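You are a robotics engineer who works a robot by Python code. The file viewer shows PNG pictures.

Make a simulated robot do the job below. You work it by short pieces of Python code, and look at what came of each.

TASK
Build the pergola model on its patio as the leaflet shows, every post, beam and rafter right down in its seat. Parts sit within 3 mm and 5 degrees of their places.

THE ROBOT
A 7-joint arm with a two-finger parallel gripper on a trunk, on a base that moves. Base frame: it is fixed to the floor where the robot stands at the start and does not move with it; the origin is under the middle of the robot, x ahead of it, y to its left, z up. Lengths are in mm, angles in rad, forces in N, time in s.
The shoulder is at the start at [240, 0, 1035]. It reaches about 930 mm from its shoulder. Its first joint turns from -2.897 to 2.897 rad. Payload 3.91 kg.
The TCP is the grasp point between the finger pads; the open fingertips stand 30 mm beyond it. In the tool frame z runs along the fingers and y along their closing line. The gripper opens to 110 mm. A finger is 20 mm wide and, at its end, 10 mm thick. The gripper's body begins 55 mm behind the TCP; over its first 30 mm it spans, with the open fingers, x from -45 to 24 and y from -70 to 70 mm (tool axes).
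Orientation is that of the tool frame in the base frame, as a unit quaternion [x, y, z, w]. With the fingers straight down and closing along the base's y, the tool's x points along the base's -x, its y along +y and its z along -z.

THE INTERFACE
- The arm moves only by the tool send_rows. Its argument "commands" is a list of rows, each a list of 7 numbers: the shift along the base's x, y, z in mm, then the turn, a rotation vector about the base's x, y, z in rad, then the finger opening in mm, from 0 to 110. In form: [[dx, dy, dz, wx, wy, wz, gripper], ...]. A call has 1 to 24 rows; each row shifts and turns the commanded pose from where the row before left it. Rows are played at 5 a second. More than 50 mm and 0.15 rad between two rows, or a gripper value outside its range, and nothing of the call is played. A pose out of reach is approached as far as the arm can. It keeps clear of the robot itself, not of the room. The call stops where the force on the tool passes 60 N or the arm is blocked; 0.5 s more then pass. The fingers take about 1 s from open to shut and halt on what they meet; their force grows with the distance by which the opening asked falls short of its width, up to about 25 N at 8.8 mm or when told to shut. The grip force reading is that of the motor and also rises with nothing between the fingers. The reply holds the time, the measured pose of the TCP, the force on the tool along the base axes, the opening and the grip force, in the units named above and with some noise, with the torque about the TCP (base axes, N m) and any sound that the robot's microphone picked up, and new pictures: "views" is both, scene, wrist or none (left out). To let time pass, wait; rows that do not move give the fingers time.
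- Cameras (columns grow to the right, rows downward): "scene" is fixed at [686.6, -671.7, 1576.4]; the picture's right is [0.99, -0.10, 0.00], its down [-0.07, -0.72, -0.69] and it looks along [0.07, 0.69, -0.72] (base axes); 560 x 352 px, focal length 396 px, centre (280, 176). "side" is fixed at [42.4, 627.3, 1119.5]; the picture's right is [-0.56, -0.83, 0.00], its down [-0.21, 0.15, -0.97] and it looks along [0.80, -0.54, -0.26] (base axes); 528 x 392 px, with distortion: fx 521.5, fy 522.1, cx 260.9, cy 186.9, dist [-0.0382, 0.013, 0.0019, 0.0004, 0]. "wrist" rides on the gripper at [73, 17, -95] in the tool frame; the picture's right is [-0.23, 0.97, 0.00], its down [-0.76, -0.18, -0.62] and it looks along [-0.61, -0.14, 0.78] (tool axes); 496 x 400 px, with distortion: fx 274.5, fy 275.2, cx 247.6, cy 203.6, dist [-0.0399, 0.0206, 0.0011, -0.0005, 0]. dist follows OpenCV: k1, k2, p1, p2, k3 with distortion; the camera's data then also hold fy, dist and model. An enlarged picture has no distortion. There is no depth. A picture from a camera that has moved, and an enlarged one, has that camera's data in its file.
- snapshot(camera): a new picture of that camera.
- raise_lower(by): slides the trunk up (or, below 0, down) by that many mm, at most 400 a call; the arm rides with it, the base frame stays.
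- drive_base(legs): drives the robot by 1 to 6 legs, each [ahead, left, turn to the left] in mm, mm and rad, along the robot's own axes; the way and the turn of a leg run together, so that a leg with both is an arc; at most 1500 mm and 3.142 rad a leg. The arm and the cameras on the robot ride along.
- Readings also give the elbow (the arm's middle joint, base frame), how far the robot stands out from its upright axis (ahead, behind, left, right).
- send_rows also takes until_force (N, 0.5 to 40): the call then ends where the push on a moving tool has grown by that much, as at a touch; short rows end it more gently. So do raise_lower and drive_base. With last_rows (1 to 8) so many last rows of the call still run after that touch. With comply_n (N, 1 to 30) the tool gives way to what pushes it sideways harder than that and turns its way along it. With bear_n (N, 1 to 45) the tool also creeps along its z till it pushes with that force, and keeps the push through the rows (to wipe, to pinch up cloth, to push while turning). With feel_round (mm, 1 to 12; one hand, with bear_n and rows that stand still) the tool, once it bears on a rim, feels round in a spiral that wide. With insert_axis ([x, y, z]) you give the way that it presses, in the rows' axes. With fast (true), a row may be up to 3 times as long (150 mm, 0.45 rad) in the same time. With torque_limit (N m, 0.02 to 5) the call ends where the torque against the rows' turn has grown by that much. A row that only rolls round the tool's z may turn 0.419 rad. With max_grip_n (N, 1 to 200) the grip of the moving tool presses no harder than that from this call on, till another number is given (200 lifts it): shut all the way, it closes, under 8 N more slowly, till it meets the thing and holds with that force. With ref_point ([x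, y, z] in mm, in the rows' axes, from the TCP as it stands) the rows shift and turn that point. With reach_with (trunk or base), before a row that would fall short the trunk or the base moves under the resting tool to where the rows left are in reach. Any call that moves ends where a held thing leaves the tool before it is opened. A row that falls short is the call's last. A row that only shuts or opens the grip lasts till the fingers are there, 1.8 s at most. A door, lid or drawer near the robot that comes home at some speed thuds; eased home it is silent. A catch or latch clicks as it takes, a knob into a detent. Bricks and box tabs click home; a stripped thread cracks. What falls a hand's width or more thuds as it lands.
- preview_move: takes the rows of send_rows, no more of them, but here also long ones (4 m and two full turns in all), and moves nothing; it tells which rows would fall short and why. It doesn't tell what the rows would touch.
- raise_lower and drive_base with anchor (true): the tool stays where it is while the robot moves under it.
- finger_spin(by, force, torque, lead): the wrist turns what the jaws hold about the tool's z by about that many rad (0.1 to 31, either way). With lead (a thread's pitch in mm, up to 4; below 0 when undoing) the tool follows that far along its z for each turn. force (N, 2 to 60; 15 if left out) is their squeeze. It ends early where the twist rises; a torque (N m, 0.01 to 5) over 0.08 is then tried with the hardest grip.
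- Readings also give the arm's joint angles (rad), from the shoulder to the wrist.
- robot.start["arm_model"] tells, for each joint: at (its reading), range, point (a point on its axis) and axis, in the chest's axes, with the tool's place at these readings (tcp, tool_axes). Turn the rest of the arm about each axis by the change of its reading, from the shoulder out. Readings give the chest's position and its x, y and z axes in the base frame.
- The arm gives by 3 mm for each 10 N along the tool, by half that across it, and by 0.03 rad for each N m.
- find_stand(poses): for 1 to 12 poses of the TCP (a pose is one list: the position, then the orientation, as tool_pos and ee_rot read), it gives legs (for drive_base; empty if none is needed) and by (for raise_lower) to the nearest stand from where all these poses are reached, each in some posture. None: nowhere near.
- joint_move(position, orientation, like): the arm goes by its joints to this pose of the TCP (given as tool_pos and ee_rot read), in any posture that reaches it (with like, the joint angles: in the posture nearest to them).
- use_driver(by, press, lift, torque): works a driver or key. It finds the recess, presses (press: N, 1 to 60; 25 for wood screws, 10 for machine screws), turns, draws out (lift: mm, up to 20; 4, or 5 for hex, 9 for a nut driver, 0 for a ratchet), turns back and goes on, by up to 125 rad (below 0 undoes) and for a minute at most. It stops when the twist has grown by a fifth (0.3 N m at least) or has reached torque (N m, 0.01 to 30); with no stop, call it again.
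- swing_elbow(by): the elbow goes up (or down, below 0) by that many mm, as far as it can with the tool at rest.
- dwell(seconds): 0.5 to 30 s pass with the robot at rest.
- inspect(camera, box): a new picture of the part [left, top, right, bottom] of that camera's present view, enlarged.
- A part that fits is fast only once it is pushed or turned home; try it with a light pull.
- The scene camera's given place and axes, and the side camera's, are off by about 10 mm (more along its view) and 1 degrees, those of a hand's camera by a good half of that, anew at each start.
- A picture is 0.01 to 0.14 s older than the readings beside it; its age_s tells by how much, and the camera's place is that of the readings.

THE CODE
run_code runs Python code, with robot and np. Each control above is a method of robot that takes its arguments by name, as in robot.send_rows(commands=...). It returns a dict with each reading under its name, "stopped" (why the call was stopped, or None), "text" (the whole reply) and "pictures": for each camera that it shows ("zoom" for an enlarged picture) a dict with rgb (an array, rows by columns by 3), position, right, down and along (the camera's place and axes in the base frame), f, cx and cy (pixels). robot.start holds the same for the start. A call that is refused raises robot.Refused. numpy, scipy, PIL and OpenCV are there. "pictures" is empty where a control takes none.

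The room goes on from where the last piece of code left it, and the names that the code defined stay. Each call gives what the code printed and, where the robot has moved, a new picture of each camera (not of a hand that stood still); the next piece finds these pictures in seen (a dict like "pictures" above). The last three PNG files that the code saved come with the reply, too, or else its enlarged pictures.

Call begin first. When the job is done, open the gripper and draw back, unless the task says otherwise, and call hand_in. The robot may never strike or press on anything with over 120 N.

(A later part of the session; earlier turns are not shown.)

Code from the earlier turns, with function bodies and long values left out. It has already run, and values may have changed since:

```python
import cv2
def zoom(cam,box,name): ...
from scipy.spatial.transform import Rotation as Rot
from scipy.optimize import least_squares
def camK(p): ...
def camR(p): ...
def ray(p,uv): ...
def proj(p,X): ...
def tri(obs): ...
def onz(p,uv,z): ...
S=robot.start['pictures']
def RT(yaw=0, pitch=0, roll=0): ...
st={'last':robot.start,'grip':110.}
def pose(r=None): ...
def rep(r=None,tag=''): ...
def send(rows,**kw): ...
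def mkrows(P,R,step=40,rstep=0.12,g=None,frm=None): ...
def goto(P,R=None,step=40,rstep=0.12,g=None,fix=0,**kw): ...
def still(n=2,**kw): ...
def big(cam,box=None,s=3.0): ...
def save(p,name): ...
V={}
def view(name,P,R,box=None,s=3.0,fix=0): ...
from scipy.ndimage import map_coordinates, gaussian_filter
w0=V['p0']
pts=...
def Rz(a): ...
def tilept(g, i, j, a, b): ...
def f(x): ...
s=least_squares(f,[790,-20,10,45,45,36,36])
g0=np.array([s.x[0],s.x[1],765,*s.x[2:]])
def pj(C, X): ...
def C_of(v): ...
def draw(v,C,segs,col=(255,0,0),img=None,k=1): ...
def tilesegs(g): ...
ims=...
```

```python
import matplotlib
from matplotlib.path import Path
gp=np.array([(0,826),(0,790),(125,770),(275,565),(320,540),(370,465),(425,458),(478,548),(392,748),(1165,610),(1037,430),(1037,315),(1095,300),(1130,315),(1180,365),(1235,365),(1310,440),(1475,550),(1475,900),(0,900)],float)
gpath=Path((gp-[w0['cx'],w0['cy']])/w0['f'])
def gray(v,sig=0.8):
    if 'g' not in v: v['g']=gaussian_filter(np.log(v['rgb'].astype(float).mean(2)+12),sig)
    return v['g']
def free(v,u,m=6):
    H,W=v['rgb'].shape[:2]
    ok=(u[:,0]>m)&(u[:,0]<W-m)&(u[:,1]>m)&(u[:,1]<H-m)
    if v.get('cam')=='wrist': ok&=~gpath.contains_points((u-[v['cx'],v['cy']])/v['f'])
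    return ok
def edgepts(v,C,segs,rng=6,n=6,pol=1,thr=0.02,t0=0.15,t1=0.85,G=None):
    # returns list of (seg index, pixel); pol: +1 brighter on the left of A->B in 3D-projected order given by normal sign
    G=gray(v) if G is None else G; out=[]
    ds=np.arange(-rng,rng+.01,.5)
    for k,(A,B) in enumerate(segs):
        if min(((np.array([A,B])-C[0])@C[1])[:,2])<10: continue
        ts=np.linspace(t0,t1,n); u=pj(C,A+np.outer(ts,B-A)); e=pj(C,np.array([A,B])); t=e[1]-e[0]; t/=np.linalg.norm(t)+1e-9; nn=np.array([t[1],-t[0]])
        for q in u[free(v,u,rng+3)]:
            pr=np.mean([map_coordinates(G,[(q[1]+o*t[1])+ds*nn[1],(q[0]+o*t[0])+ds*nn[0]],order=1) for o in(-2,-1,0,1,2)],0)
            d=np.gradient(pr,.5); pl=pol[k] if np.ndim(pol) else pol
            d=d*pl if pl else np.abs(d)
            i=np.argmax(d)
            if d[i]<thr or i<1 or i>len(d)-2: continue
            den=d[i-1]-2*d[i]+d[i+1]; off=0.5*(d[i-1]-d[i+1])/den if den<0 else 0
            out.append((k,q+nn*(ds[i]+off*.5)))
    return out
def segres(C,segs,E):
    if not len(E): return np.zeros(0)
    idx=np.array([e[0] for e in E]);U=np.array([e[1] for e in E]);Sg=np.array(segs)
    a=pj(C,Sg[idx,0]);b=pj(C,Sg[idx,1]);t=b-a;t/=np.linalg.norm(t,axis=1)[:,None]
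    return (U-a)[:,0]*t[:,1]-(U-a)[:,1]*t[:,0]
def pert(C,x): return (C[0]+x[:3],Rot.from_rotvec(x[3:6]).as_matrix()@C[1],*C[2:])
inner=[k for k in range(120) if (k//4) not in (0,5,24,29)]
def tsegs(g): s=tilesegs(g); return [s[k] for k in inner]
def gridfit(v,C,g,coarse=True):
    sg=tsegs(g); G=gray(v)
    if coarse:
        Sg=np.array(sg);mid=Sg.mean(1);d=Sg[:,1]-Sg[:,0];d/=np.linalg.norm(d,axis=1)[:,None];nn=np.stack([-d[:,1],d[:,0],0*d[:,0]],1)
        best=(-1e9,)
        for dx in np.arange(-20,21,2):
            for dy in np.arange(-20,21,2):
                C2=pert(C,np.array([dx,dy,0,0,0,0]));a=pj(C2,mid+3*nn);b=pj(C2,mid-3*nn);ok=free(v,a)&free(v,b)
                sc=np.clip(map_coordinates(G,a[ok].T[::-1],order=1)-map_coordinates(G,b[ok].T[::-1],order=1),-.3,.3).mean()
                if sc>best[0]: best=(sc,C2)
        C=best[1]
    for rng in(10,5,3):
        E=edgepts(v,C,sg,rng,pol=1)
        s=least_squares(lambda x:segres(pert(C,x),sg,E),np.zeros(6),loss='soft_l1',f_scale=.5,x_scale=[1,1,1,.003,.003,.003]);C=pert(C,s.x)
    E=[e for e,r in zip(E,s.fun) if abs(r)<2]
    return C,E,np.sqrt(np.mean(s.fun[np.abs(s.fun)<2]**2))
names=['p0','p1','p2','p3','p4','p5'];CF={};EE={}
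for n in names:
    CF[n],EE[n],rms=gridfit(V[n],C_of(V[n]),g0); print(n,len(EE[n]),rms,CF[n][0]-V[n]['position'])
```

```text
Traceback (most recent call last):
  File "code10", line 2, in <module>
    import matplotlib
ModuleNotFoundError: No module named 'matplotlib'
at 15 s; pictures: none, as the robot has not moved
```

```python
gp=np.array([(0,900),(0,790),(125,770),(275,565),(320,540),(370,465),(425,458),(478,548),(392,748),(1165,610),(1037,430),(1037,315),(1095,300),(1130,315),(1180,365),(1235,365),(1310,440),(1475,550),(1475,900)],float)
gmask=np.zeros((900,1476),np.uint8);cv2.fillPoly(gmask,[gp.astype(np.int32)],1)
def gray(v,sig=0.8):
    if 'g' not in v: v['g']=gaussian_filter(np.log(v['rgb'].astype(float).mean(2)+12),sig)
    return v['g']
def free(v,u,m=6):
    H,W=v['rgb'].shape[:2]
    ok=(u[:,0]>m)&(u[:,0]<W-m)&(u[:,1]>m)&(u[:,1]<H-m)
    if v.get('cam')=='wrist' and not v.get('nomask'):
        q=(u-[v['cx'],v['cy']])/v['f']*w0['f']+[w0['cx'],w0['cy']]
        ok&=gmask[np.clip(q[:,1],0,899).astype(int),np.clip(q[:,0],0,1475).astype(int)]==0
    return ok
def edgepts(v,C,segs,rng=6,n=6,pol=1,thr=0.02,t0=0.15,t1=0.85,G=None):
    G=gray(v) if G is None else G; out=[]
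    ds=np.arange(-rng,rng+.01,.5)
    for k,(A,B) in enumerate(segs):
        if min(((np.array([A,B])-C[0])@C[1])[:,2])<10: continue
        ts=np.linspace(t0,t1,n); u=pj(C,A+np.outer(ts,B-A)); e=pj(C,np.array([A,B])); t=e[1]-e[0]; t/=np.linalg.norm(t)+1e-9; nn=np.array([t[1],-t[0]])
        for q in u[free(v,u,rng+3)]:
            pr=np.mean([map_coordinates(G,[(q[1]+o*t[1])+ds*nn[1],(q[0]+o*t[0])+ds*nn[0]],order=1) for o in(-2,-1,0,1,2)],0)
            d=np.gradient(pr,.5); pl=pol[k] if np.ndim(pol) else pol
            d=d*pl if pl else np.abs(d)
            i=np.argmax(d)
            if d[i]<thr or i<1 or i>len(d)-2: continue
            den=d[i-1]-2*d[i]+d[i+1]; off=0.5*(d[i-1]-d[i+1])/den if den<0 else 0
            out.append((k,q+nn*(ds[i]+off*.5)))
    return out
def segres(C,segs,E):
    if not len(E): return np.zeros(0)
    idx=np.array([e[0] for e in E]);U=np.array([e[1] for e in E]);Sg=np.array(segs)
    a=pj(C,Sg[idx,0]);b=pj(C,Sg[idx,1]);t=b-a;t/=np.linalg.norm(t,axis=1)[:,None]
    return (U-a)[:,0]*t[:,1]-(U-a)[:,1]*t[:,0]
def pert(C,x): return (C[0]+x[:3],Rot.from_rotvec(x[3:6]).as_matrix()@C[1],*C[2:])
inner=[k for k in range(120) if (k//4) not in (0,5,24,29)]
def tsegs(g): s=tilesegs(g); return [s[k] for k in inner]
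def gridfit(v,C,g,coarse=True,rngs=(10,5,3)):
    sg=tsegs(g); G=gray(v)
    if coarse:
        Sg=np.array(sg);mid=Sg.mean(1);d=Sg[:,1]-Sg[:,0];d/=np.linalg.norm(d,axis=1)[:,None];nn=np.stack([-d[:,1],d[:,0],0*d[:,0]],1)
        best=(-1e9,)
        for dx in np.arange(-20,21,2):
            for dy in np.arange(-20,21,2):
                C2=pert(C,np.array([dx,dy,0,0,0,0]));a=pj(C2,mid+3*nn);b=pj(C2,mid-3*nn);ok=free(v,a)&free(v,b)
                sc=np.clip(map_coordinates(G,a[ok].T[::-1],order=1)-map_coordinates(G,b[ok].T[::-1],order=1),-.3,.3).mean()
                if sc>best[0]: best=(sc,C2)
        C=best[1]
    for rng in rngs:
        E=edgepts(v,C,sg,rng,pol=1)
        s=least_squares(lambda x:segres(pert(C,x),sg,E),np.zeros(6),loss='soft_l1',f_scale=.5,x_scale=[1,1,1,.003,.003,.003]);C=pert(C,s.x)
    E=[e for e,r in zip(E,s.fun) if abs(r)<2]
    return C,E,np.sqrt(np.mean(s.fun[np.abs(s.fun)<2]**2))
names=['p0','p1','p2','p3','p4','p5'];CF={};EE={}
for n in names:
    CF[n],EE[n],rms=gridfit(V[n],C_of(V[n]),g0); print(n,len(EE[n]),rms,CF[n][0]-V[n]['position'])
# free-pose fit of grid shape
def f(x):
    g=g0.copy();g[5:8]=x[:3];sg=tsegs(g)
    return np.concatenate([segres(pert(CF[n],x[3+6*i:9+6*i]),sg,EE[n]) for i,n in enumerate(names)])
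s=least_squares(f,np.r_[g0[5:8],np.zeros(36)],x_scale='jac');print(s.x[:3],g0[4],np.std(s.fun))
g1=g0.copy();g1[5:8]=s.x[:3]
for i,n in enumerate(names):
    CF[n],EE[n],rms=gridfit(V[n],pert(CF[n],s.x[3+6*i:9+6*i]),g1,False,(3,3)); print(n,len(EE[n]),rms)
```

```text
p0 567 0.7278897288027535 [-3.42  0.12 -1.05]
p1 510 0.7132738194764778 [-6.1  -0.43 -1.73]
p2 373 1.0203272866366733 [-4.74  0.95 -2.99]
p3 536 0.7680309772337548 [-5.93  3.42 -1.83]
p4 469 0.7120661293520462 [-8.85  1.63 -1.65]
p5 400 0.7855423572156984 [-9.31  5.48 -2.36]
[51.65 39.02 40.76] 49.58019694081148 0.08716618739227414
p0 567 0.061653558100957094
p1 508 0.11060772610656089
p2 374 0.07199122753874304
p3 535 0.07159540134150143
p4 470 0.10303913590573457
p5 414 0.07400824015195137
at 15 s; pictures: none, as the robot has not moved
```

```python
def basepose(v,mode):
    Rc=camR(v)
    if mode=='cam': return np.array(v['position']),Rc
    p,R=v['tool']
    if mode=='tool': return p+R.apply([73,17,-95]),R.as_matrix()@RCN
    if mode=='mix': return p+Rc@RCN.T@np.array([73,17,-95]),Rc
Ms=[V[n]['tool'][1].inv().as_matrix()@camR(V[n]) for n in names]
RCN=Rot.from_matrix(np.array(Ms)).mean().as_matrix()
for n,M in zip(names,Ms): print(n,np.degrees(Rot.from_matrix(M@RCN.T).as_rotvec()))
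def handeye(names,mode,g=None,verbose=True):
    g=g1 if g is None else g
    def f(x):
        o=[]
        Rg=Rz(x[9]);c=np.array(g[:3])
        for n in names:
            p,Rc=basepose(V[n],mode)
            pt=p+Rc@x[:3];Rt=Rc@Rot.from_rotvec(x[3:6]).as_matrix()
            pm=c+x[6:9]+Rg@((CF[n][0]-c)*x[10]);Rm=Rg@CF[n][1]
            o+=list(pm-pt)+list(Rot.from_matrix(Rm@Rt.T).as_rotvec()*300)
        return np.array(o)
    s=least_squares(f,np.r_[np.zeros(10),1.],x_scale='jac')
    if verbose:
        print(mode,'t(tool axes)',RCN@s.x[:3],'r',np.degrees(s.x[3:6]),'grid',np.array(g[:3])+s.x[6:9],g[3]+s.x[9],'pitch',g[4:]*s.x[10],'rms',np.std(s.fun))
        print(s.fun.reshape(-1,6))
        cov=np.linalg.inv(s.jac.T@s.jac)*np.var(s.fun); print('sd',np.sqrt(np.diag(cov)))
    return s.x
for m in('cam','tool','mix'): handeye(names,m)
```

```text
p0 [0.05 0.09 0.  ]
p1 [-0.06 -0.08 -0.05]
p2 [-0.01  0.08  0.04]
p3 [ 0.01 -0.07  0.02]
p4 [ 0.04 -0.02 -0.1 ]
p5 [-0.02  0.    0.08]
cam t(tool axes) [-7.41 -0.71 -3.3 ] r [-0.53 -0.19  0.53] grid [768.42  -5.12 783.49] 10.935517216150474 pitch [47.26 49.23 37.2  38.85] rms 0.3300559550556694
[[ 0.26 -0.46 -0.36  0.04 -0.17  0.48]
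 [ 0.46 -0.08  0.41  0.04 -0.17 -0.24]
 [-0.8   0.38 -0.31  0.05  0.02 -0.27]
 [ 0.08  0.3  -0.11 -0.41  0.35  0.13]
 [-0.13 -0.84  0.17  0.26  0.04 -0.19]
 [ 0.14  0.69  0.2  -0.05 -0.08  0.08]]
sd [0.32 0.87 1.03 0.   0.   0.   0.25 0.22 2.41 0.19 0.  ]
tool t(tool axes) [-6.76  0.13 -4.13] r [-0.53 -0.19  0.53] grid [766.64  -4.39 780.89] 10.93755053769012 pitch [47.76 49.75 37.59 39.26] rms 0.27269509155379995
[[ 0.14 -0.33 -0.23 -0.29  0.24  0.54]
 [-0.13  0.12  0.17  0.49 -0.51 -0.09]
 [-0.04 -0.02 -0.2   0.05  0.47 -0.47]
 [-0.13  0.42 -0.35 -0.14  0.08  0.02]
 [ 0.2  -0.14  0.31  0.4  -0.02  0.37]
 [-0.04 -0.04  0.31 -0.08  0.03 -0.36]]
sd [0.27 0.72 0.85 0.   0.   0.   0.21 0.18 1.99 0.15 0.  ]
mix t(tool axes) [-6.57 -0.02 -4.56] r [-0.54 -0.15  0.46] grid [766.63  -4.49 781.08] 11.023877120150818 pitch [47.8  49.79 37.62 39.29] rms 0.22840984033349065
[[ 0.   -0.44 -0.24 -0.01 -0.18  0.49]
 [-0.01  0.23  0.2  -0.01 -0.18 -0.24]
 [-0.05 -0.04 -0.31  0.13  0.04 -0.26]
 [-0.04  0.47 -0.29 -0.42  0.33  0.14]
 [ 0.16 -0.19  0.35  0.26 -0.01 -0.18]
 [-0.05 -0.03  0.29 -0.06 -0.    0.09]]
sd [0.23 0.6  0.71 0.   0.   0.   0.17 0.15 1.67 0.13 0.  ]
at 15 s; pictures: none, as the robot has not moved
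```

```python
view('p6',[770,-20,890],RT(100,0))
view('p7',[765,-40,1000],RT(145,5))
view('p8',[775,0,1000],RT(190,12))
view('p9',[770,0,900],RT(190,0))
view('p10',[760,-20,1150],RT(100,12))
view('p11',[700,0,980],RT(10,-15))
view('p12',[760,20,900],RT(10,20,12))
view('p13',[760,-5,880],RT(10,0))
for n in ['p6','p7','p8','p9','p10','p11','p12','p13']:
    xh=handeye(names,'mix',verbose=False)
    p,Rc=basepose(V[n],'mix'); pt=p+Rc@xh[:3];Rt=Rc@Rot.from_rotvec(xh[3:6]).as_matrix()
    c=np.array(g1[:3]);Rg=Rz(xh[9])
    C=(c+Rg.T@(pt-c-xh[6:9])/xh[10],Rg.T@Rt,V[n]['f'],V[n]['cx'],V[n]['cy'])
    CF[n],EE[n],rms=gridfit(V[n],C,g1,False);print(n,len(EE[n]),rms,CF[n][0]-C[0]);names.append(n)
for m in('cam','tool','mix'): handeye(names,m)
```

```text
p6 pos [769.  -20.2 890.6] ypr [100.14   0.16   0.01] F [-0.6  0.3  0.5] T [-0.02, 0.0, -0.01] gap 109.7 gf 0.1 stop None
   camoff [ 74.63  15.35 -94.49] q [-0.803, 1.833, 1.662, 1.679, 1.316, 1.454, 0.546]
p7 pos [764.5 -40.6 999.7] ypr [144.58   4.93  -0.01] F [ 0.4  0.4 -0.6] T [-0.05, 0.02, 0.03] gap 109.7 gf 0.1 stop None
   camoff [ 74.15  16.59 -95.38] q [-0.817, 1.915, 1.45, 1.655, 1.237, 1.576, -0.255]
p8 pos [ 776.    -0.4 1000.3] ypr [-169.82   12.21    0.17] F [-0.2  0.1  0.1] T [-0.01, 0.01, -0.03] gap 109.7 gf 0.1 stop None
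   camoff [ 74.78  16.31 -94.48] q [-0.901, 1.887, 1.415, 1.731, 1.414, 1.557, -1.04]
p9 pos [769.4   0.8 900.8] ypr [-170.02   -0.22   -0.13] F [-0.1 -0.3  0. ] T [0.0, 0.01, 0.03] gap 109.7 gf 0.1 stop None
   camoff [ 72.6   17.9  -95.22] q [-0.845, 1.758, 1.564, 1.674, 1.384, 1.564, -1.004]
p10 pos [ 760.9  -20.7 1146.4] ypr [100.05  11.97   0.16] F [ 0.9 -0.6  0.9] T [-0.01, -0.01, 0.0] gap 109.7 gf 0.0 stop None
   camoff [ 73.8   16.76 -95.33] q [-0.759, 1.895, 1.1, 1.368, 1.176, 1.908, 0.585]
p11 pos [702.6  -0.8 981.9] ypr [  9.72 -14.88   0.  ] F [-0.6  0.1 -0.6] T [0.02, -0.01, -0.02] gap 109.7 gf 0.1 stop None
   camoff [ 72.84  17.58 -95.4 ] q [-1.033, 1.77, 1.295, 2.047, 1.51, 1.632, 1.932]
p12 pos [759.7  18.7 901.5] ypr [10.22 19.97 12.1 ] F [ 0.8  0.2 -0.3] T [0.02, 0.0, -0.02] gap 109.7 gf 0.0 stop None
   camoff [ 72.47  17.56 -94.11] q [-0.674, 1.824, 1.733, 1.396, 1.169, 1.843, 2.304]
p13 pos [760.5  -4.4 878.2] ypr [ 9.87  0.01 -0.11] F [0.  0.6 0.4] T [-0.01, 0.01, 0.0] gap 109.7 gf 0.0 stop None
   camoff [ 72.79  17.35 -94.02] q [-0.859, 1.803, 1.649, 1.728, 1.354, 1.457, 2.122]
p6 411 0.09582745815297194 [ 0.73 -0.92 -0.22]
p7 536 0.10090676090731467 [0.16 0.17 0.03]
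p8 570 0.06440632610816632 [-0.5   0.9  -0.84]
p9 444 0.08342056414727388 [-1.55 -1.31  0.5 ]
p10 592 0.13840675168726796 [-0.57 -0.24  0.27]
p11 516 0.0794587700230452 [-1.07  0.47  0.53]
p12 432 0.07004188355149472 [-0.6   0.91 -0.01]
p13 452 0.0800153992195175 [-1.34  0.55  0.74]
cam t(tool axes) [-6.19  0.15 -4.38] r [-0.5  -0.32  0.69] grid [767.92  -4.65 779.88] 10.732836911089944 pitch [47.98 49.98 37.76 39.44] rms 0.41184537743313293
[[ 0.1  -0.58  0.08  0.28 -0.28  0.45]
 [-0.36 -0.15  0.43  0.28 -0.28 -0.27]
 [-0.47  0.29 -0.95  0.02 -0.14 -0.28]
 [ 0.06  0.29 -0.09 -0.19  0.39  0.11]
 [-0.05 -0.98  0.36  0.37  0.28 -0.22]
 [ 0.29  1.5  -0.31  0.11 -0.11  0.07]
 [-0.46  0.43  0.11  0.4   0.1   0.01]
 [ 0.58 -0.15 -0.5   0.28 -0.33  0.45]
 [-0.61 -0.58 -0.6  -0.33 -0.22  0.37]
 [ 0.58 -0.27 -0.34 -0.03 -0.36 -0.08]
 [ 0.45  0.31  0.19 -0.39 -0.7  -0.59]
 [-0.08 -0.33  0.12 -0.03  0.39 -0.04]
 [ 0.49  0.09  0.34  0.17  0.26 -0.02]
 [-0.5   0.14  1.15 -0.33 -0.46 -0.11]]
sd [0.18 0.36 0.59 0.   0.   0.   0.13 0.13 0.73 0.11 0.  ]
tool t(tool axes) [-6.31  0.35 -4.79] r [-0.56 -0.33  0.75] grid [766.86  -4.61 781.51] 10.687926785044816 pitch [47.77 49.77 37.6  39.28] rms 0.42599134737590166
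[[ 0.63 -0.51 -0.23 -0.08  0.42  0.54]
 [ 0.31  0.12  0.16  0.7  -0.33 -0.09]
 [ 0.64 -0.22 -0.13 -0.09  0.59 -0.45]
 [ 0.16  0.48 -0.35 -0.17  0.3   0.03]
 [ 0.14 -0.17  0.31  0.21  0.19  0.37]
 [ 0.04  0.14  0.38 -0.21 -0.11 -0.35]
 [ 0.56 -0.55 -0.07 -0.07 -0.26 -0.44]
 [ 0.71 -0.02 -0.14  0.3   0.66  0.26]
 [-0.05  0.69 -0.87 -0.25 -0.04 -0.46]
 [-0.93 -1.03  0.18  0.53 -0.05  0.32]
 [-0.   -0.2  -0.09 -0.34 -0.07 -0.41]
 [-0.49  0.19  0.56  0.19  0.52  0.36]
 [-0.54  0.71 -0.28 -0.39 -0.79  0.26]
 [-1.17  0.37  0.57 -0.05 -0.56 -0.12]]
sd [0.19 0.38 0.61 0.   0.   0.   0.13 0.13 0.75 0.11 0.  ]
mix t(tool axes) [-6.33  0.23 -5.25] r [-0.5  -0.29  0.66] grid [766.9   -4.61 781.88] 10.777219727636625 pitch [47.78 49.78 37.61 39.28] rms 0.3960143466803159
[[ 0.36 -0.61 -0.3   0.24 -0.29  0.46]
 [ 0.32  0.26  0.16  0.25 -0.29 -0.26]
 [ 0.49 -0.21 -0.29  0.05 -0.14 -0.27]
 [ 0.23  0.46 -0.32 -0.2   0.37  0.12]
 [ 0.19 -0.26  0.3   0.38  0.25 -0.21]
 [ 0.13  0.08  0.31  0.11 -0.09  0.08]
 [ 0.8  -0.69 -0.18  0.4   0.13  0.01]
 [ 0.45 -0.03 -0.    0.28 -0.33  0.45]
 [-0.01  0.81 -0.83 -0.31 -0.21  0.37]
 [-1.04 -0.98  0.26 -0.06 -0.36 -0.08]
 [-0.25 -0.25 -0.08 -0.38 -0.72 -0.58]
 [-0.37  0.3   0.56  0.05  0.4  -0.02]
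 [-0.24  0.62 -0.17  0.11  0.29 -0.01]
 [-1.07  0.48  0.58 -0.3  -0.46 -0.11]]
sd [0.18 0.35 0.57 0.   0.   0.   0.12 0.12 0.7  0.1  0.  ]
at 36 s; pictures: scene, wrist, side, 215_zoom.png, 216_zoom.png, 217_zoom.png
```

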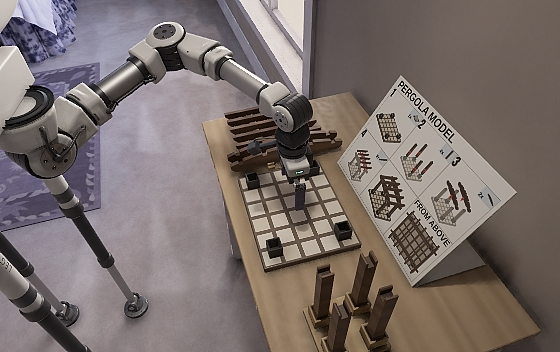

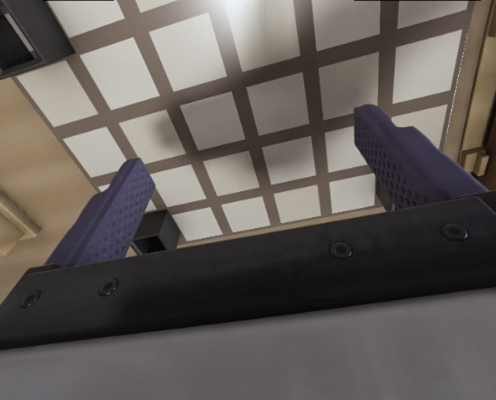

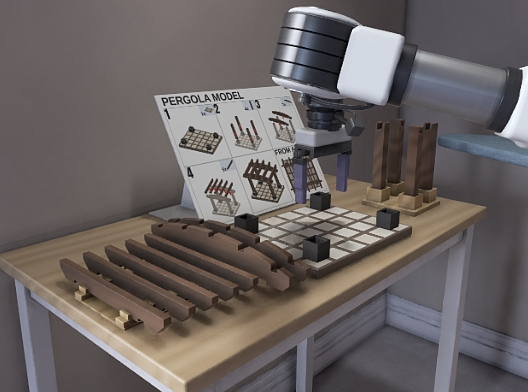

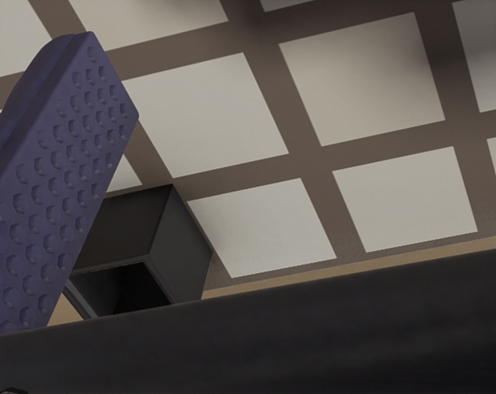

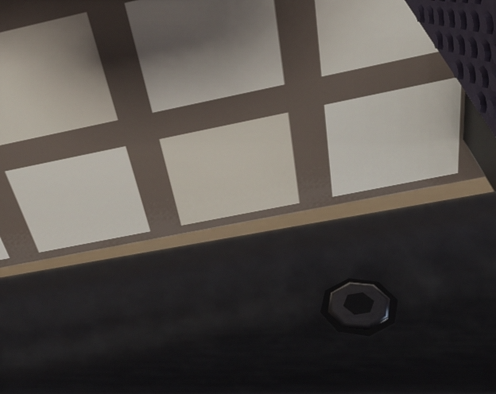

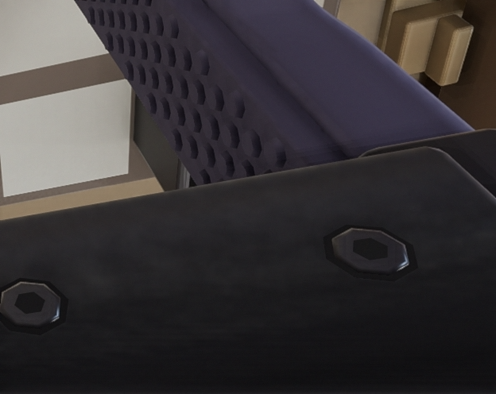

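```python
_bp=basepose
def basepose(v,mode):
    if mode!='avg': return _bp(v,mode)
    a=_bp(v,'cam');b=_bp(v,'tool')
    Rm=Rot.from_matrix(np.array([a[1],b[1]])).mean(weights=[.7,.3]).as_matrix()
    return (a[0]+v['tool'][0]+Rm@RCN.T@np.array([73,17,-95]))/2,Rm
XH=handeye(names,'avg')
G=np.r_[np.array(g1[:3])+XH[6:9],g1[3]+XH[9],g1[4:]*XH[10]];print(G)
def Cw(v):
    p,Rc=basepose(v,'avg');return (p+Rc@XH[:3],Rc@Rot.from_rotvec(XH[3:6]).as_matrix(),v['f'],v['cx'],v['cy'])
for n in names: V[n]['C'],_,rms=gridfit(V[n],Cw(V[n]),G,False)
def PW(x,y,z=0): return np.array(G[:3])+Rz(G[3])@np.array([x,y,z],float)
def WP(X): return (np.array(X)-G[:3])@Rz(G[3])
def crop(v,X,half=40,k=4,segs=None,C=None):
    C=C or v['C'];u=pj(C,X)[0];d=((X-C[0])@C[1])[2];h=half*C[2]/d;sc=250/h
    M=np.array([[sc,0,250-sc*u[0]],[0,sc,250-sc*u[1]]])
    im=cv2.warpAffine(v['rgb'],M,(500,500),flags=cv2.INTER_CUBIC)
    C2=(C[0],C[1],C[2]*sc,C[3]*sc+M[0,2],C[4]*sc+M[1,2])
    o={'rgb':im,'C':C2}
    if segs is not None: o['rgb']=draw(o,C2,segs)
    return o
def gam(im,g=0.6): return (255*(im/255.)**g).astype(np.uint8)
def sheet(ims,nc=3):
    ims=[i['rgb'] if isinstance(i,dict) else i for i in ims]
    while len(ims)%nc: ims.append(0*ims[0])
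    return np.vstack([np.hstack(ims[i:i+nc]) for i in range(0,len(ims),nc)])
cs=[crop(V[n],PW(x,y,25),35) for n,x,y in[('p4',-86,-113),('p4',86,-113),('p1',-86,113),('p2',86,-113),('p8',86,113),('p8',86,-113)]]
save(gam(sheet(cs)),'a.png')
```

```text
avg t(tool axes) [-6.26  0.21 -4.74] r [-0.52 -0.31  0.69] grid [767.4   -4.63 780.82] 10.736919914840987 pitch [47.88 49.88 37.68 39.36] rms 0.31407778684003285
[[ 0.27 -0.58 -0.1   0.16 -0.07  0.48]
 [-0.02  0.03  0.3   0.39 -0.3  -0.21]
 [ 0.03  0.03 -0.6  -0.    0.08 -0.33]
 [ 0.13  0.37 -0.21 -0.19  0.36  0.09]
 [ 0.06 -0.61  0.33  0.32  0.24 -0.04]
 [ 0.2   0.8   0.01  0.02 -0.1  -0.05]
 [ 0.14 -0.11 -0.02  0.26  0.01 -0.12]
 [ 0.56 -0.09 -0.27  0.29 -0.03  0.39]
 [-0.32  0.1  -0.72 -0.3  -0.16  0.12]
 [-0.21 -0.63 -0.05  0.13 -0.27  0.04]
 [ 0.14  0.04  0.06 -0.37 -0.52 -0.53]
 [-0.25 -0.02  0.34  0.07  0.43  0.09]
 [ 0.08  0.37  0.07 -0.02 -0.04  0.07]
 [-0.8   0.29  0.87 -0.23 -0.49 -0.11]]
sd [0.14 0.28 0.45 0.   0.   0.   0.1  0.1  0.56 0.08 0.  ]
[767.4   -4.63 780.82  10.74  47.88  49.88  37.68  39.36]
at 36 s; pictures: a.png
```

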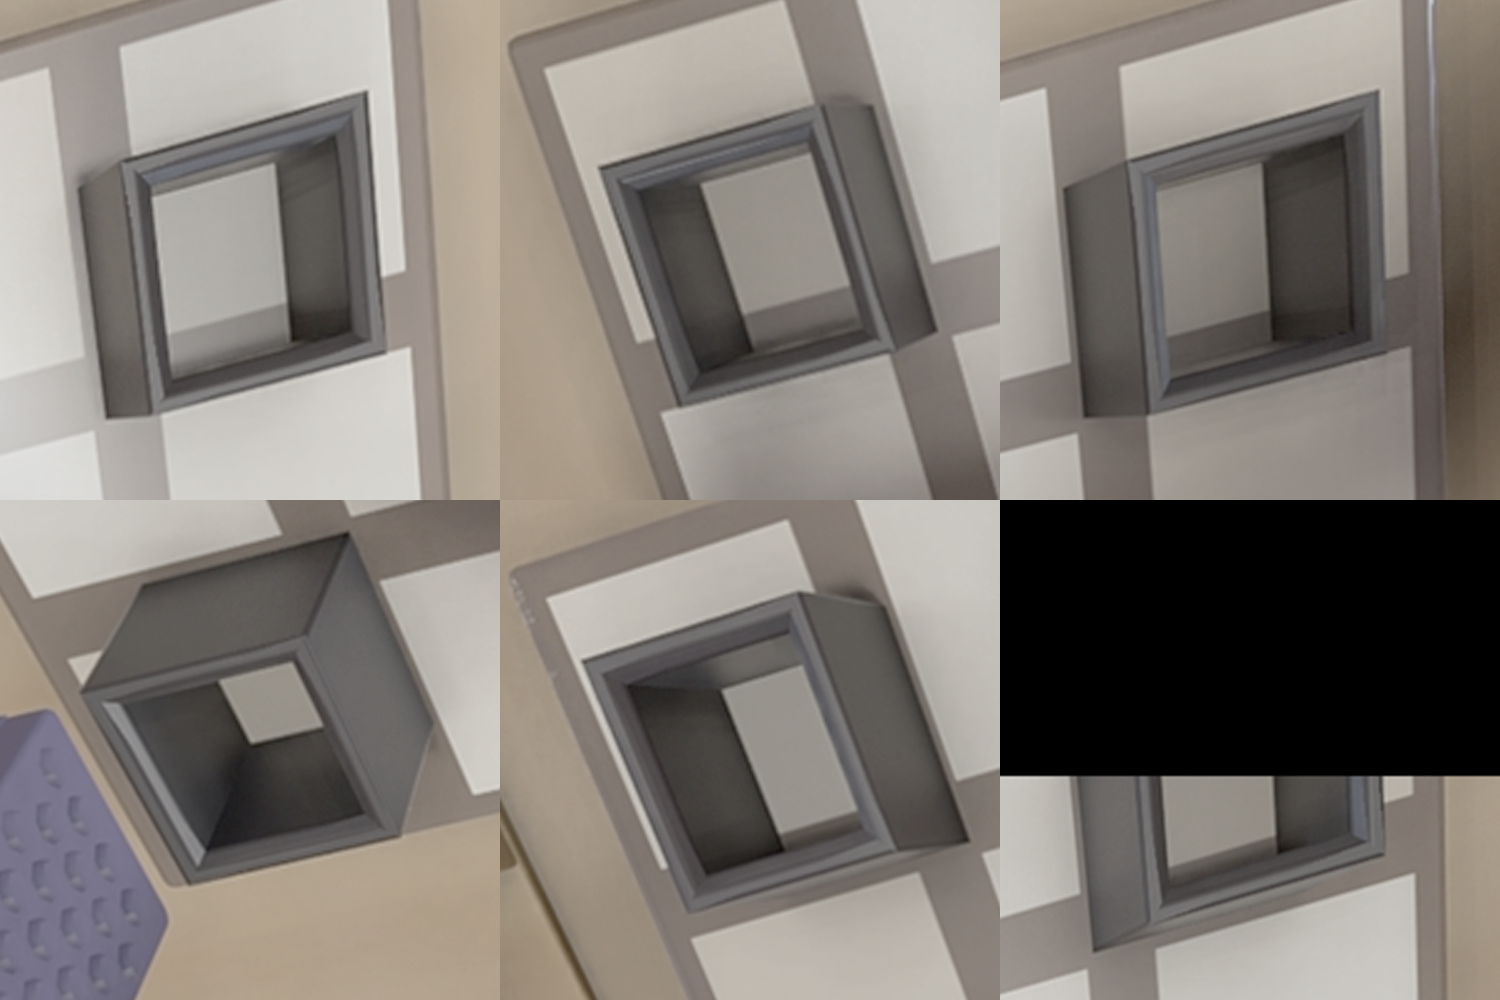

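```python
ob=[(0,-1,-1,'t',1,-1,125,160),(0,-1,-1,'t',-1,-1,366,92),(0,-1,-1,'t',-1,1,384,351),(0,-1,-1,'t',1,1,155,414),(0,-1,-1,'b',1,-1,80,187),(0,-1,-1,'b',1,1,107,418),(0,-1,-1,'f',-1,-1,276,163),
(0,-1,-1,'i',1,-1,152,184),(0,-1,-1,'i',-1,-1,337,133),(0,-1,-1,'i',-1,1,350,333),(0,-1,-1,'i',1,1,170,381),
(1,1,-1,'t',1,-1,101,167),(1,1,-1,'t',-1,-1,320,105),(1,1,-1,'t',-1,1,393,349),(1,1,-1,'t',1,1,180,406),(1,1,-1,'b',-1,-1,372,106),(1,1,-1,'b',-1,1,436,331),(1,1,-1,'f',1,-1,201,183),(1,1,-1,'f',1,1,250,352),
(2,-1,1,'t',-1,-1,128,161),(2,-1,1,'t',-1,1,379,91),(2,-1,1,'t',1,1,386,350),(2,-1,1,'t',1,-1,150,413),(2,-1,1,'b',-1,-1,64,188),(2,-1,1,'b',1,-1,85,416),(2,-1,1,'f',-1,1,263,161),(2,-1,1,'f',1,1,274,341),
(3,1,-1,'t',-1,-1,81,191),(3,1,-1,'t',-1,1,304,137),(3,1,-1,'t',1,1,400,336),(3,1,-1,'t',1,-1,189,384),(3,1,-1,'b',-1,-1,143,86),(3,1,-1,'b',-1,1,349,33),(3,1,-1,'b',1,1,433,224),(3,1,-1,'f',1,-1,251,244)]
def f(x):
    a,b,wo,h,wi,hi,ox,oy=x;o=[]
    for c,sx,sy,t,dx,dy,u,v in ob:
        w,z={'t':(wo,h),'b':(wo,0),'f':(wi,0),'i':(wi,hi)}[t]
        o+=list(pj(cs[c]['C'],PW(ox+sx*a+dx*w,oy+sy*b+dy*w,z))[0]-[u,v])
    return np.array(o)
s=least_squares(f,[86,113,17,28,13,26,0,0]);print(s.x,np.std(s.fun),np.abs(s.fun).max())
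SOCK=s.x
goto([760,-5,1060],RT(10,0))
view('s0',[790,-290,1080],RT(10,12)); save(V['s0'],'a.png')
view('s1',[790,-360,1080],RT(100,12)); save(V['s1'],'b.png')
```

```text
[ 84.91 111.83  15.99  31.54  12.37  29.49  -0.02   0.08] 1.1109288329764628 3.612831715465518
s0 pos [ 789.  -288.7 1082.3] ypr [10.29 11.73  0.25] F [0.2 0.2 0. ] T [0.0, 0.03, 0.0] gap 109.7 gf 0.0 stop None
   camoff [ 73.38  16.87 -94.58] q [0.065, 1.967, 1.592, 0.71, 1.107, 1.965, 2.089]
s1 pos [ 789.7 -362.6 1081. ] ypr [99.88 12.06  0.06] F [-1.  -0.3 -0.2] T [0.02, -0.01, 0.01] gap 109.7 gf 0.1 stop None
   camoff [ 72.67  16.1  -96.02] q [0.04, 2.0, 1.592, 0.915, 1.127, 1.618, 0.393]
at 44 s; pictures: scene, wrist, side, a.png, b.png
```

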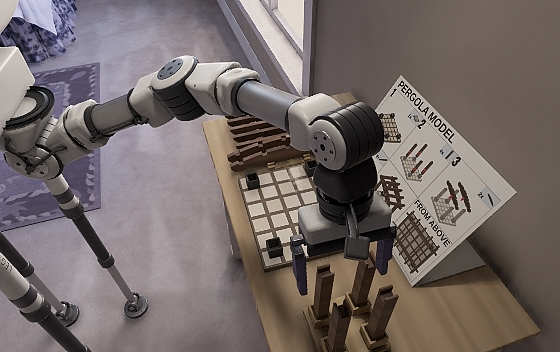

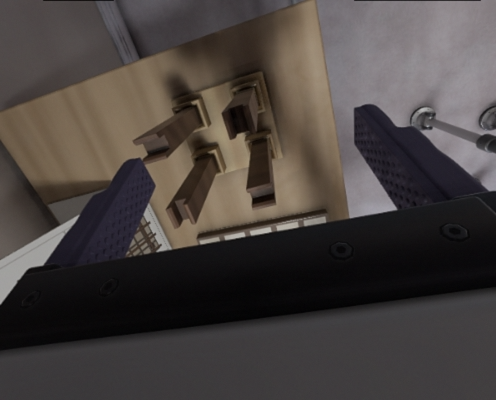

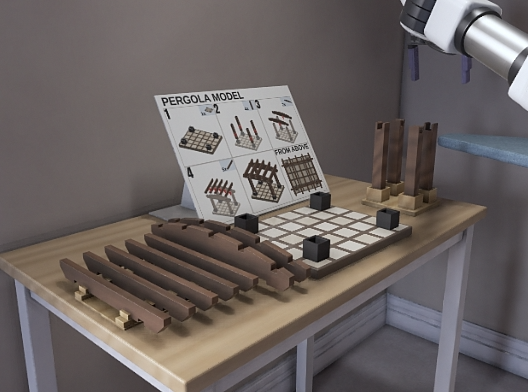

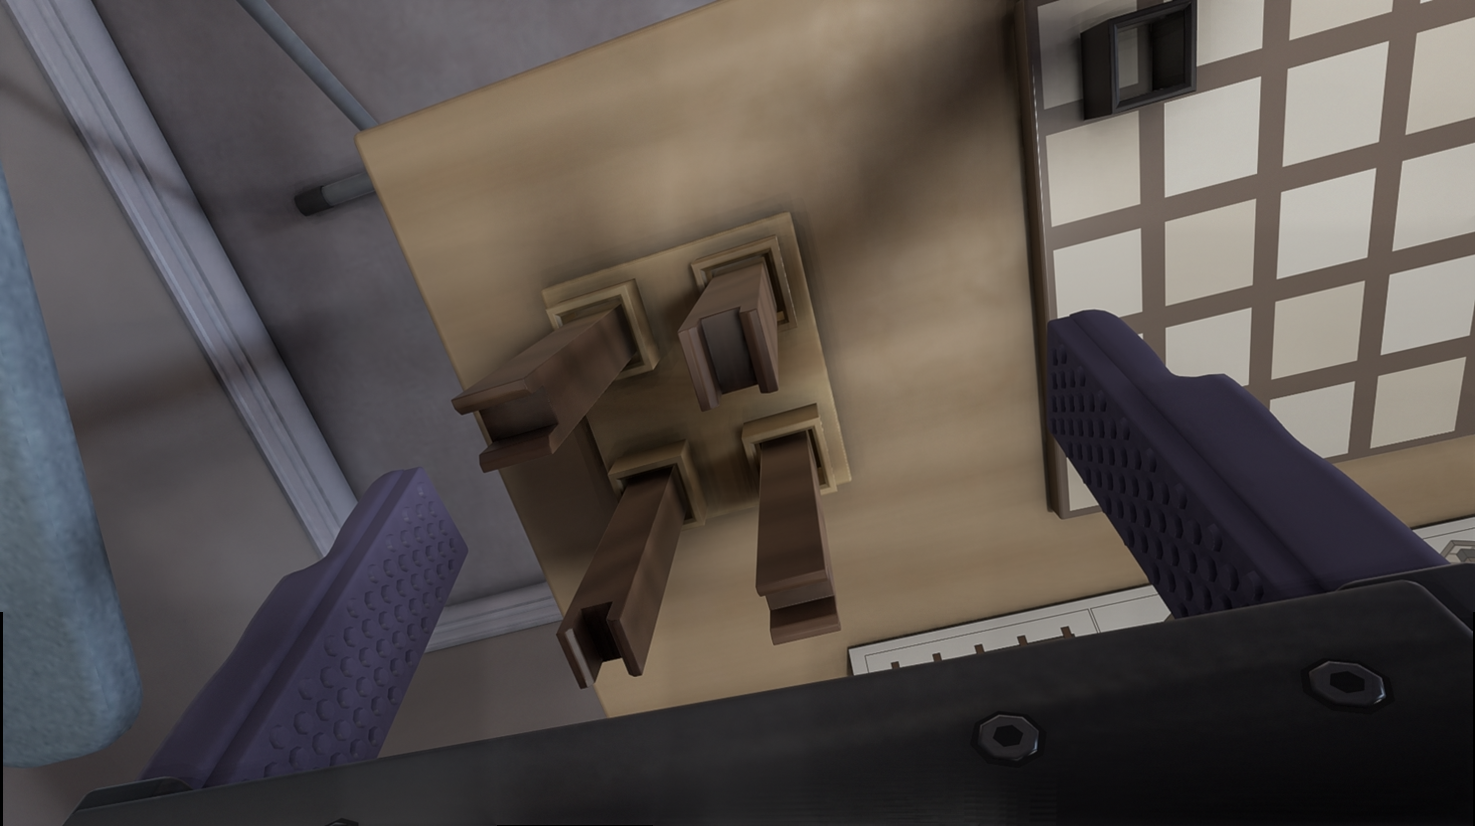

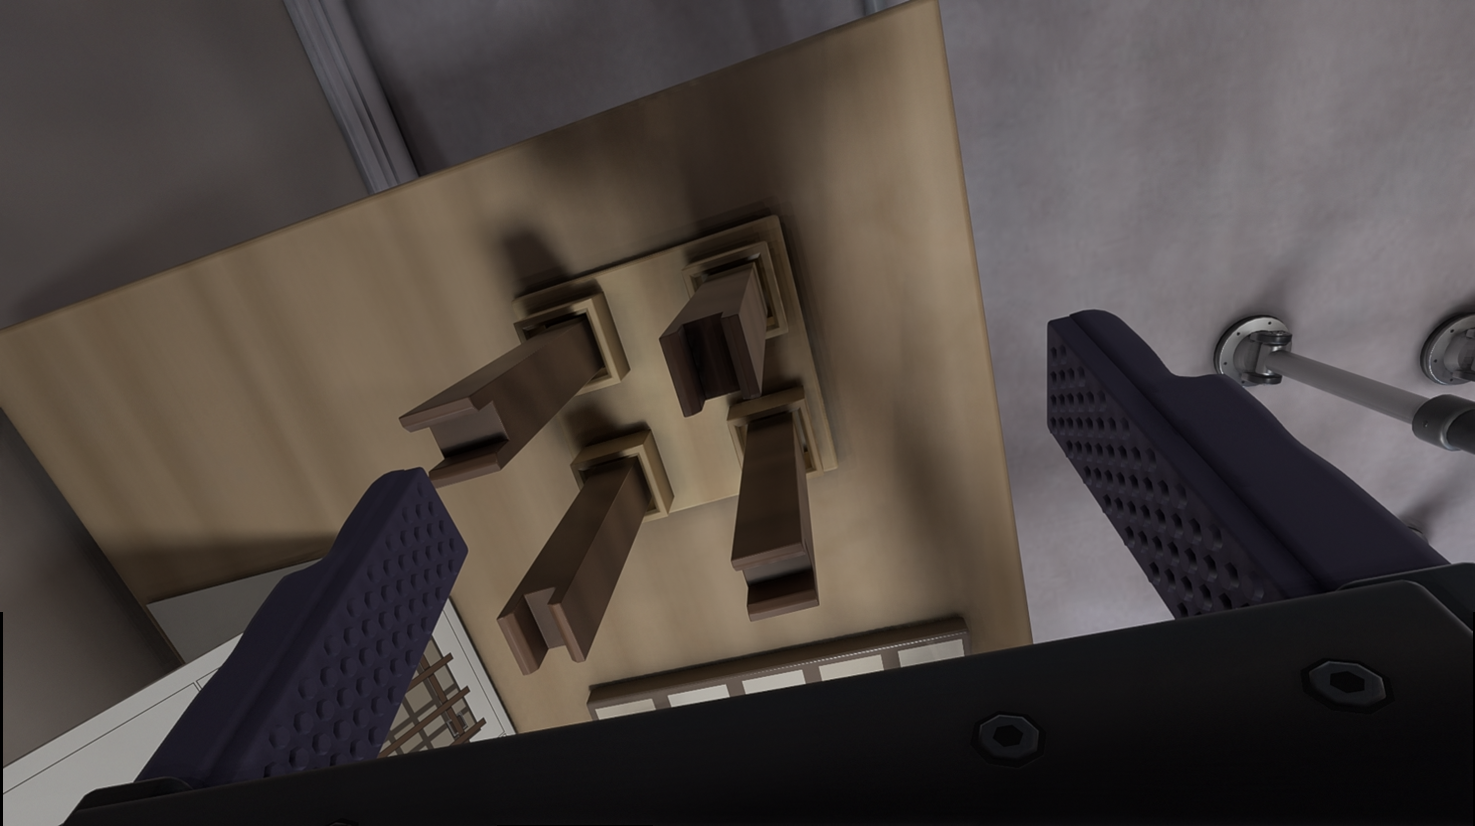

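```python
def rayC(C,uv):
    v=C[1]@np.array([(uv[0]-C[3])/C[2],(uv[1]-C[4])/C[2],1.]);return C[0],v/np.linalg.norm(v)
def triC(obs):
    A=np.zeros((3,3));b=np.zeros(3);rs=[]
    for C,uv in obs:
        o,v=rayC(C,uv);M=np.eye(3)-np.outer(v,v);A+=M;b+=M@o;rs.append((o,M))
    X=np.linalg.solve(A,b); return X,round(float(max(np.linalg.norm(M@(X-o)) for o,M in rs)),2)
def onzC(C,uv,z):
    o,v=rayC(C,uv); return o+v*(z-o[2])/v[2]
V['s0']['C'],E,rms=gridfit(V['s0'],Cw(V['s0']),G,False,(5,3));print(len(E),rms,V['s0']['C'][0]-Cw(V['s0'])[0])
V['s1']['C']=Cw(V['s1'])
o0={'A':[(679,334),(757,305),(778,390),(702,411)],'B':[(452,401),(528,381),(553,453),(482,472)],'C':[(756,590),(829,572),(840,630),(772,644)],'D':[(557,631),(620,617),(640,676),(583,688)]}
o1={'B':[(738,313),(759,397),(684,417),(660,339)],'D':[(470,398),(499,469),(431,488),(399,419)],'A':[(804,545),(819,605),(750,620),(732,563)],'C':[(562,601),(584,660),(523,674),(497,617)]}
PT={}
for k in 'ABCD':
    Xs=[triC([(Cw(V['s0']),a),(V['s1']['C'],b)]) for a,b in zip(o0[k],o1[k])]
    X=np.array([x[0] for x in Xs]);PT[k]=X.mean(0)
    print(k,X.mean(0),WP(X.mean(0)),[x[1] for x in Xs]);print((X-X.mean(0))@Rz(G[3]))
print(robot.find_stand(poses=[[870,-340,1060]+list(RT(10).as_quat()),[700,380,1000]+list(RT(10).as_quat())])['text'])
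```

```text
269 0.09292721151543436 [-0.31  0.66  0.5 ]
A [ 785.61 -294.56  958.43] [ -36.12 -288.24  177.61] [0.47, 0.48, 0.14, 0.14]
[[-11.31 -11.89   1.26]
 [-12.35  11.3   -1.15]
 [ 11.75  11.79  -1.41]
 [ 11.9  -11.21   1.3 ]]
B [ 801.9  -364.5   957.17] [ -33.15 -360.    176.34] [0.26, 0.29, 0.11, 0.07]
[[-11.33 -12.5   -0.38]
 [-11.41  11.9   -1.09]
 [ 11.26  11.98   0.04]
 [ 11.48 -11.39   1.43]]
C [ 867.9  -276.25  957.06] [  48.13 -285.59  176.23] [1.0, 0.33, 0.21, 0.19]
[[-11.61 -12.36   0.81]
 [-10.89  12.31  -1.4 ]
 [ 11.14  11.87   0.24]
 [ 11.36 -11.82   0.35]]
D [ 883.77 -346.12  956.64] [  50.71 -357.19  175.81] [0.43, 0.56, 0.27, 0.18]
[[-11.96 -11.69   0.11]
 [-11.83  11.18  -0.73]
 [ 11.19  11.44   1.24]
 [ 12.6  -10.92  -0.63]]
legs: [[150.0, -75.0, 0.0]]
by: 100.0
at 44 s; pictures: scene, wrist, side
```

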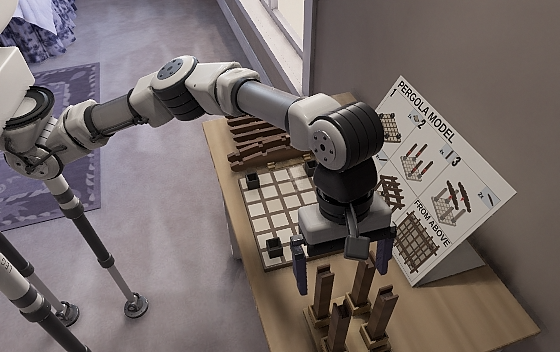

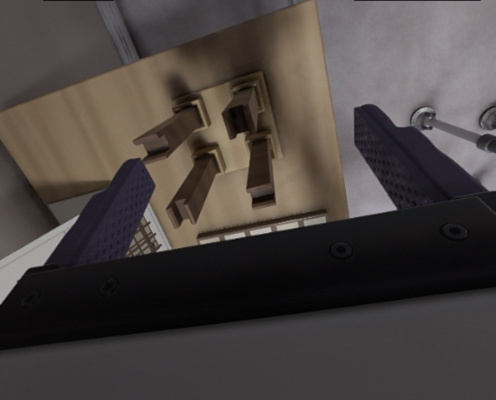

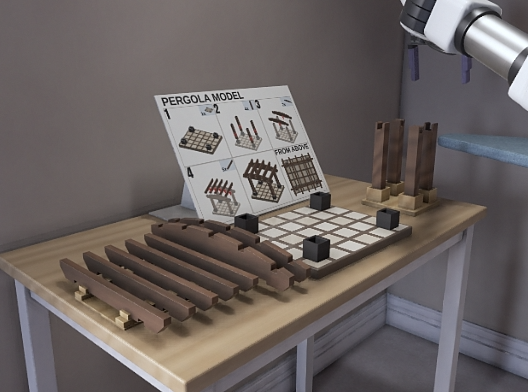

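```python
goto([660,-50,1080],RT(10,0))
r=robot.raise_lower(by=100);st['last']=r;rep()
r=robot.drive_base(legs=[[120,0,0]]);st['last']=r;print(r['text'])
view('q0',[740,-10,1020],RT(10,10))
C,E,rms=gridfit(V['q0'],Cw(V['q0']),G,True);V['q0']['C']=C;print(len(E),rms,C[0]-Cw(V['q0'])[0],np.degrees(Rot.from_matrix(C[1]@Cw(V['q0'])[1].T).as_rotvec()))
view('r0',[690,230,1020],RT(10,12)); save(V['r0'],'a.png')
print(st['last']['text'])
```

```text
pos [ 661.   -50.3 1181.1] ypr [10.1  -0.02  0.23] F [ 0.5  0.1 -0.2] T [-0.04, -0.01, 0.01] gap 109.7 gf 0.0 stop None
clock: 50.7
tool_pos: [782.4, -49.8, 1180.4]
ee_rot: [-0.089, 0.996, 0.003, 0.0]
force: [0.1, 0.5, -0.2]
wrist_torque: [0.02, 0.02, -0.01]
finger_gap: 109.7
gripper_force: 0.1
joint angles: [-0.876, 1.906, 1.147, 1.836, 1.119, 1.868, 1.864]
elbow: [603.1, 238.2, 1267.2]
trunk travel left (down, up): [-650.0, 32.0]
robot x, y, heading: [117.8, -0.0, 0.006]
stands out: [711.0, 340.0, 340.0, 340.0]
chest position: [259.9, 0.5, 1134.7]
chest axes: [[1.0, 0.0019, -0.0007], [-0.0019, 1.0, 0.0], [0.0007, 0.0, 1.0]]
q0 pos [ 739.6   -8.8 1021.4] ypr [10.11  9.82 -0.28] F [0.7 0.3 0.1] T [0.01, 0.0, -0.02] gap 109.7 gf 0.1 stop None
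   camoff [ 73.26  17.45 -94.88] q [-1.051, 1.712, 1.415, 2.089, 1.206, 1.686, 1.895]
573 0.07056371135117233 [ 0.76 -1.13  0.23] [ 0.    0.04 -0.01]
r0 pos [ 688.5  227.4 1018.7] ypr [ 9.83 11.96  0.22] F [ 0.  -0.1  0. ] T [0.01, 0.01, 0.0] gap 109.7 gf 0.0 stop None
   camoff [ 71.33  16.01 -96.04] q [-1.583, 1.77, 1.471, 2.007, 1.232, 1.749, 2.525]
clock: 55.5
tool_pos: [688.5, 227.4, 1018.7]
ee_rot: [-0.085, 0.991, -0.007, -0.104]
force: [0.0, -0.1, 0.0]
mean force: [-0.2, 0.06, 0.28]
wrist_torque: [0.01, 0.01, 0.0]
finger_gap: 109.7
gripper_force: 0.0
joint angles: [-1.583, 1.77, 1.471, 2.007, 1.232, 1.749, 2.525]
elbow: [390.2, 353.8, 1209.1]
joints allow a turn about the tool's z of: [0.524, -1.396]
trunk travel left (down, up): [-650.0, 32.0]
robot x, y, heading: [118.4, -0.7, 0.002]
stands out: [667.0, 340.0, 423.0, 340.0]
chest position: [260.7, 1.0, 1136.1]
chest axes: [[1.0, 0.0019, 0.0], [-0.0019, 1.0, 0.0], [0.0, 0.0, 1.0]]
at 56 s; pictures: scene, wrist, side, a.png
```

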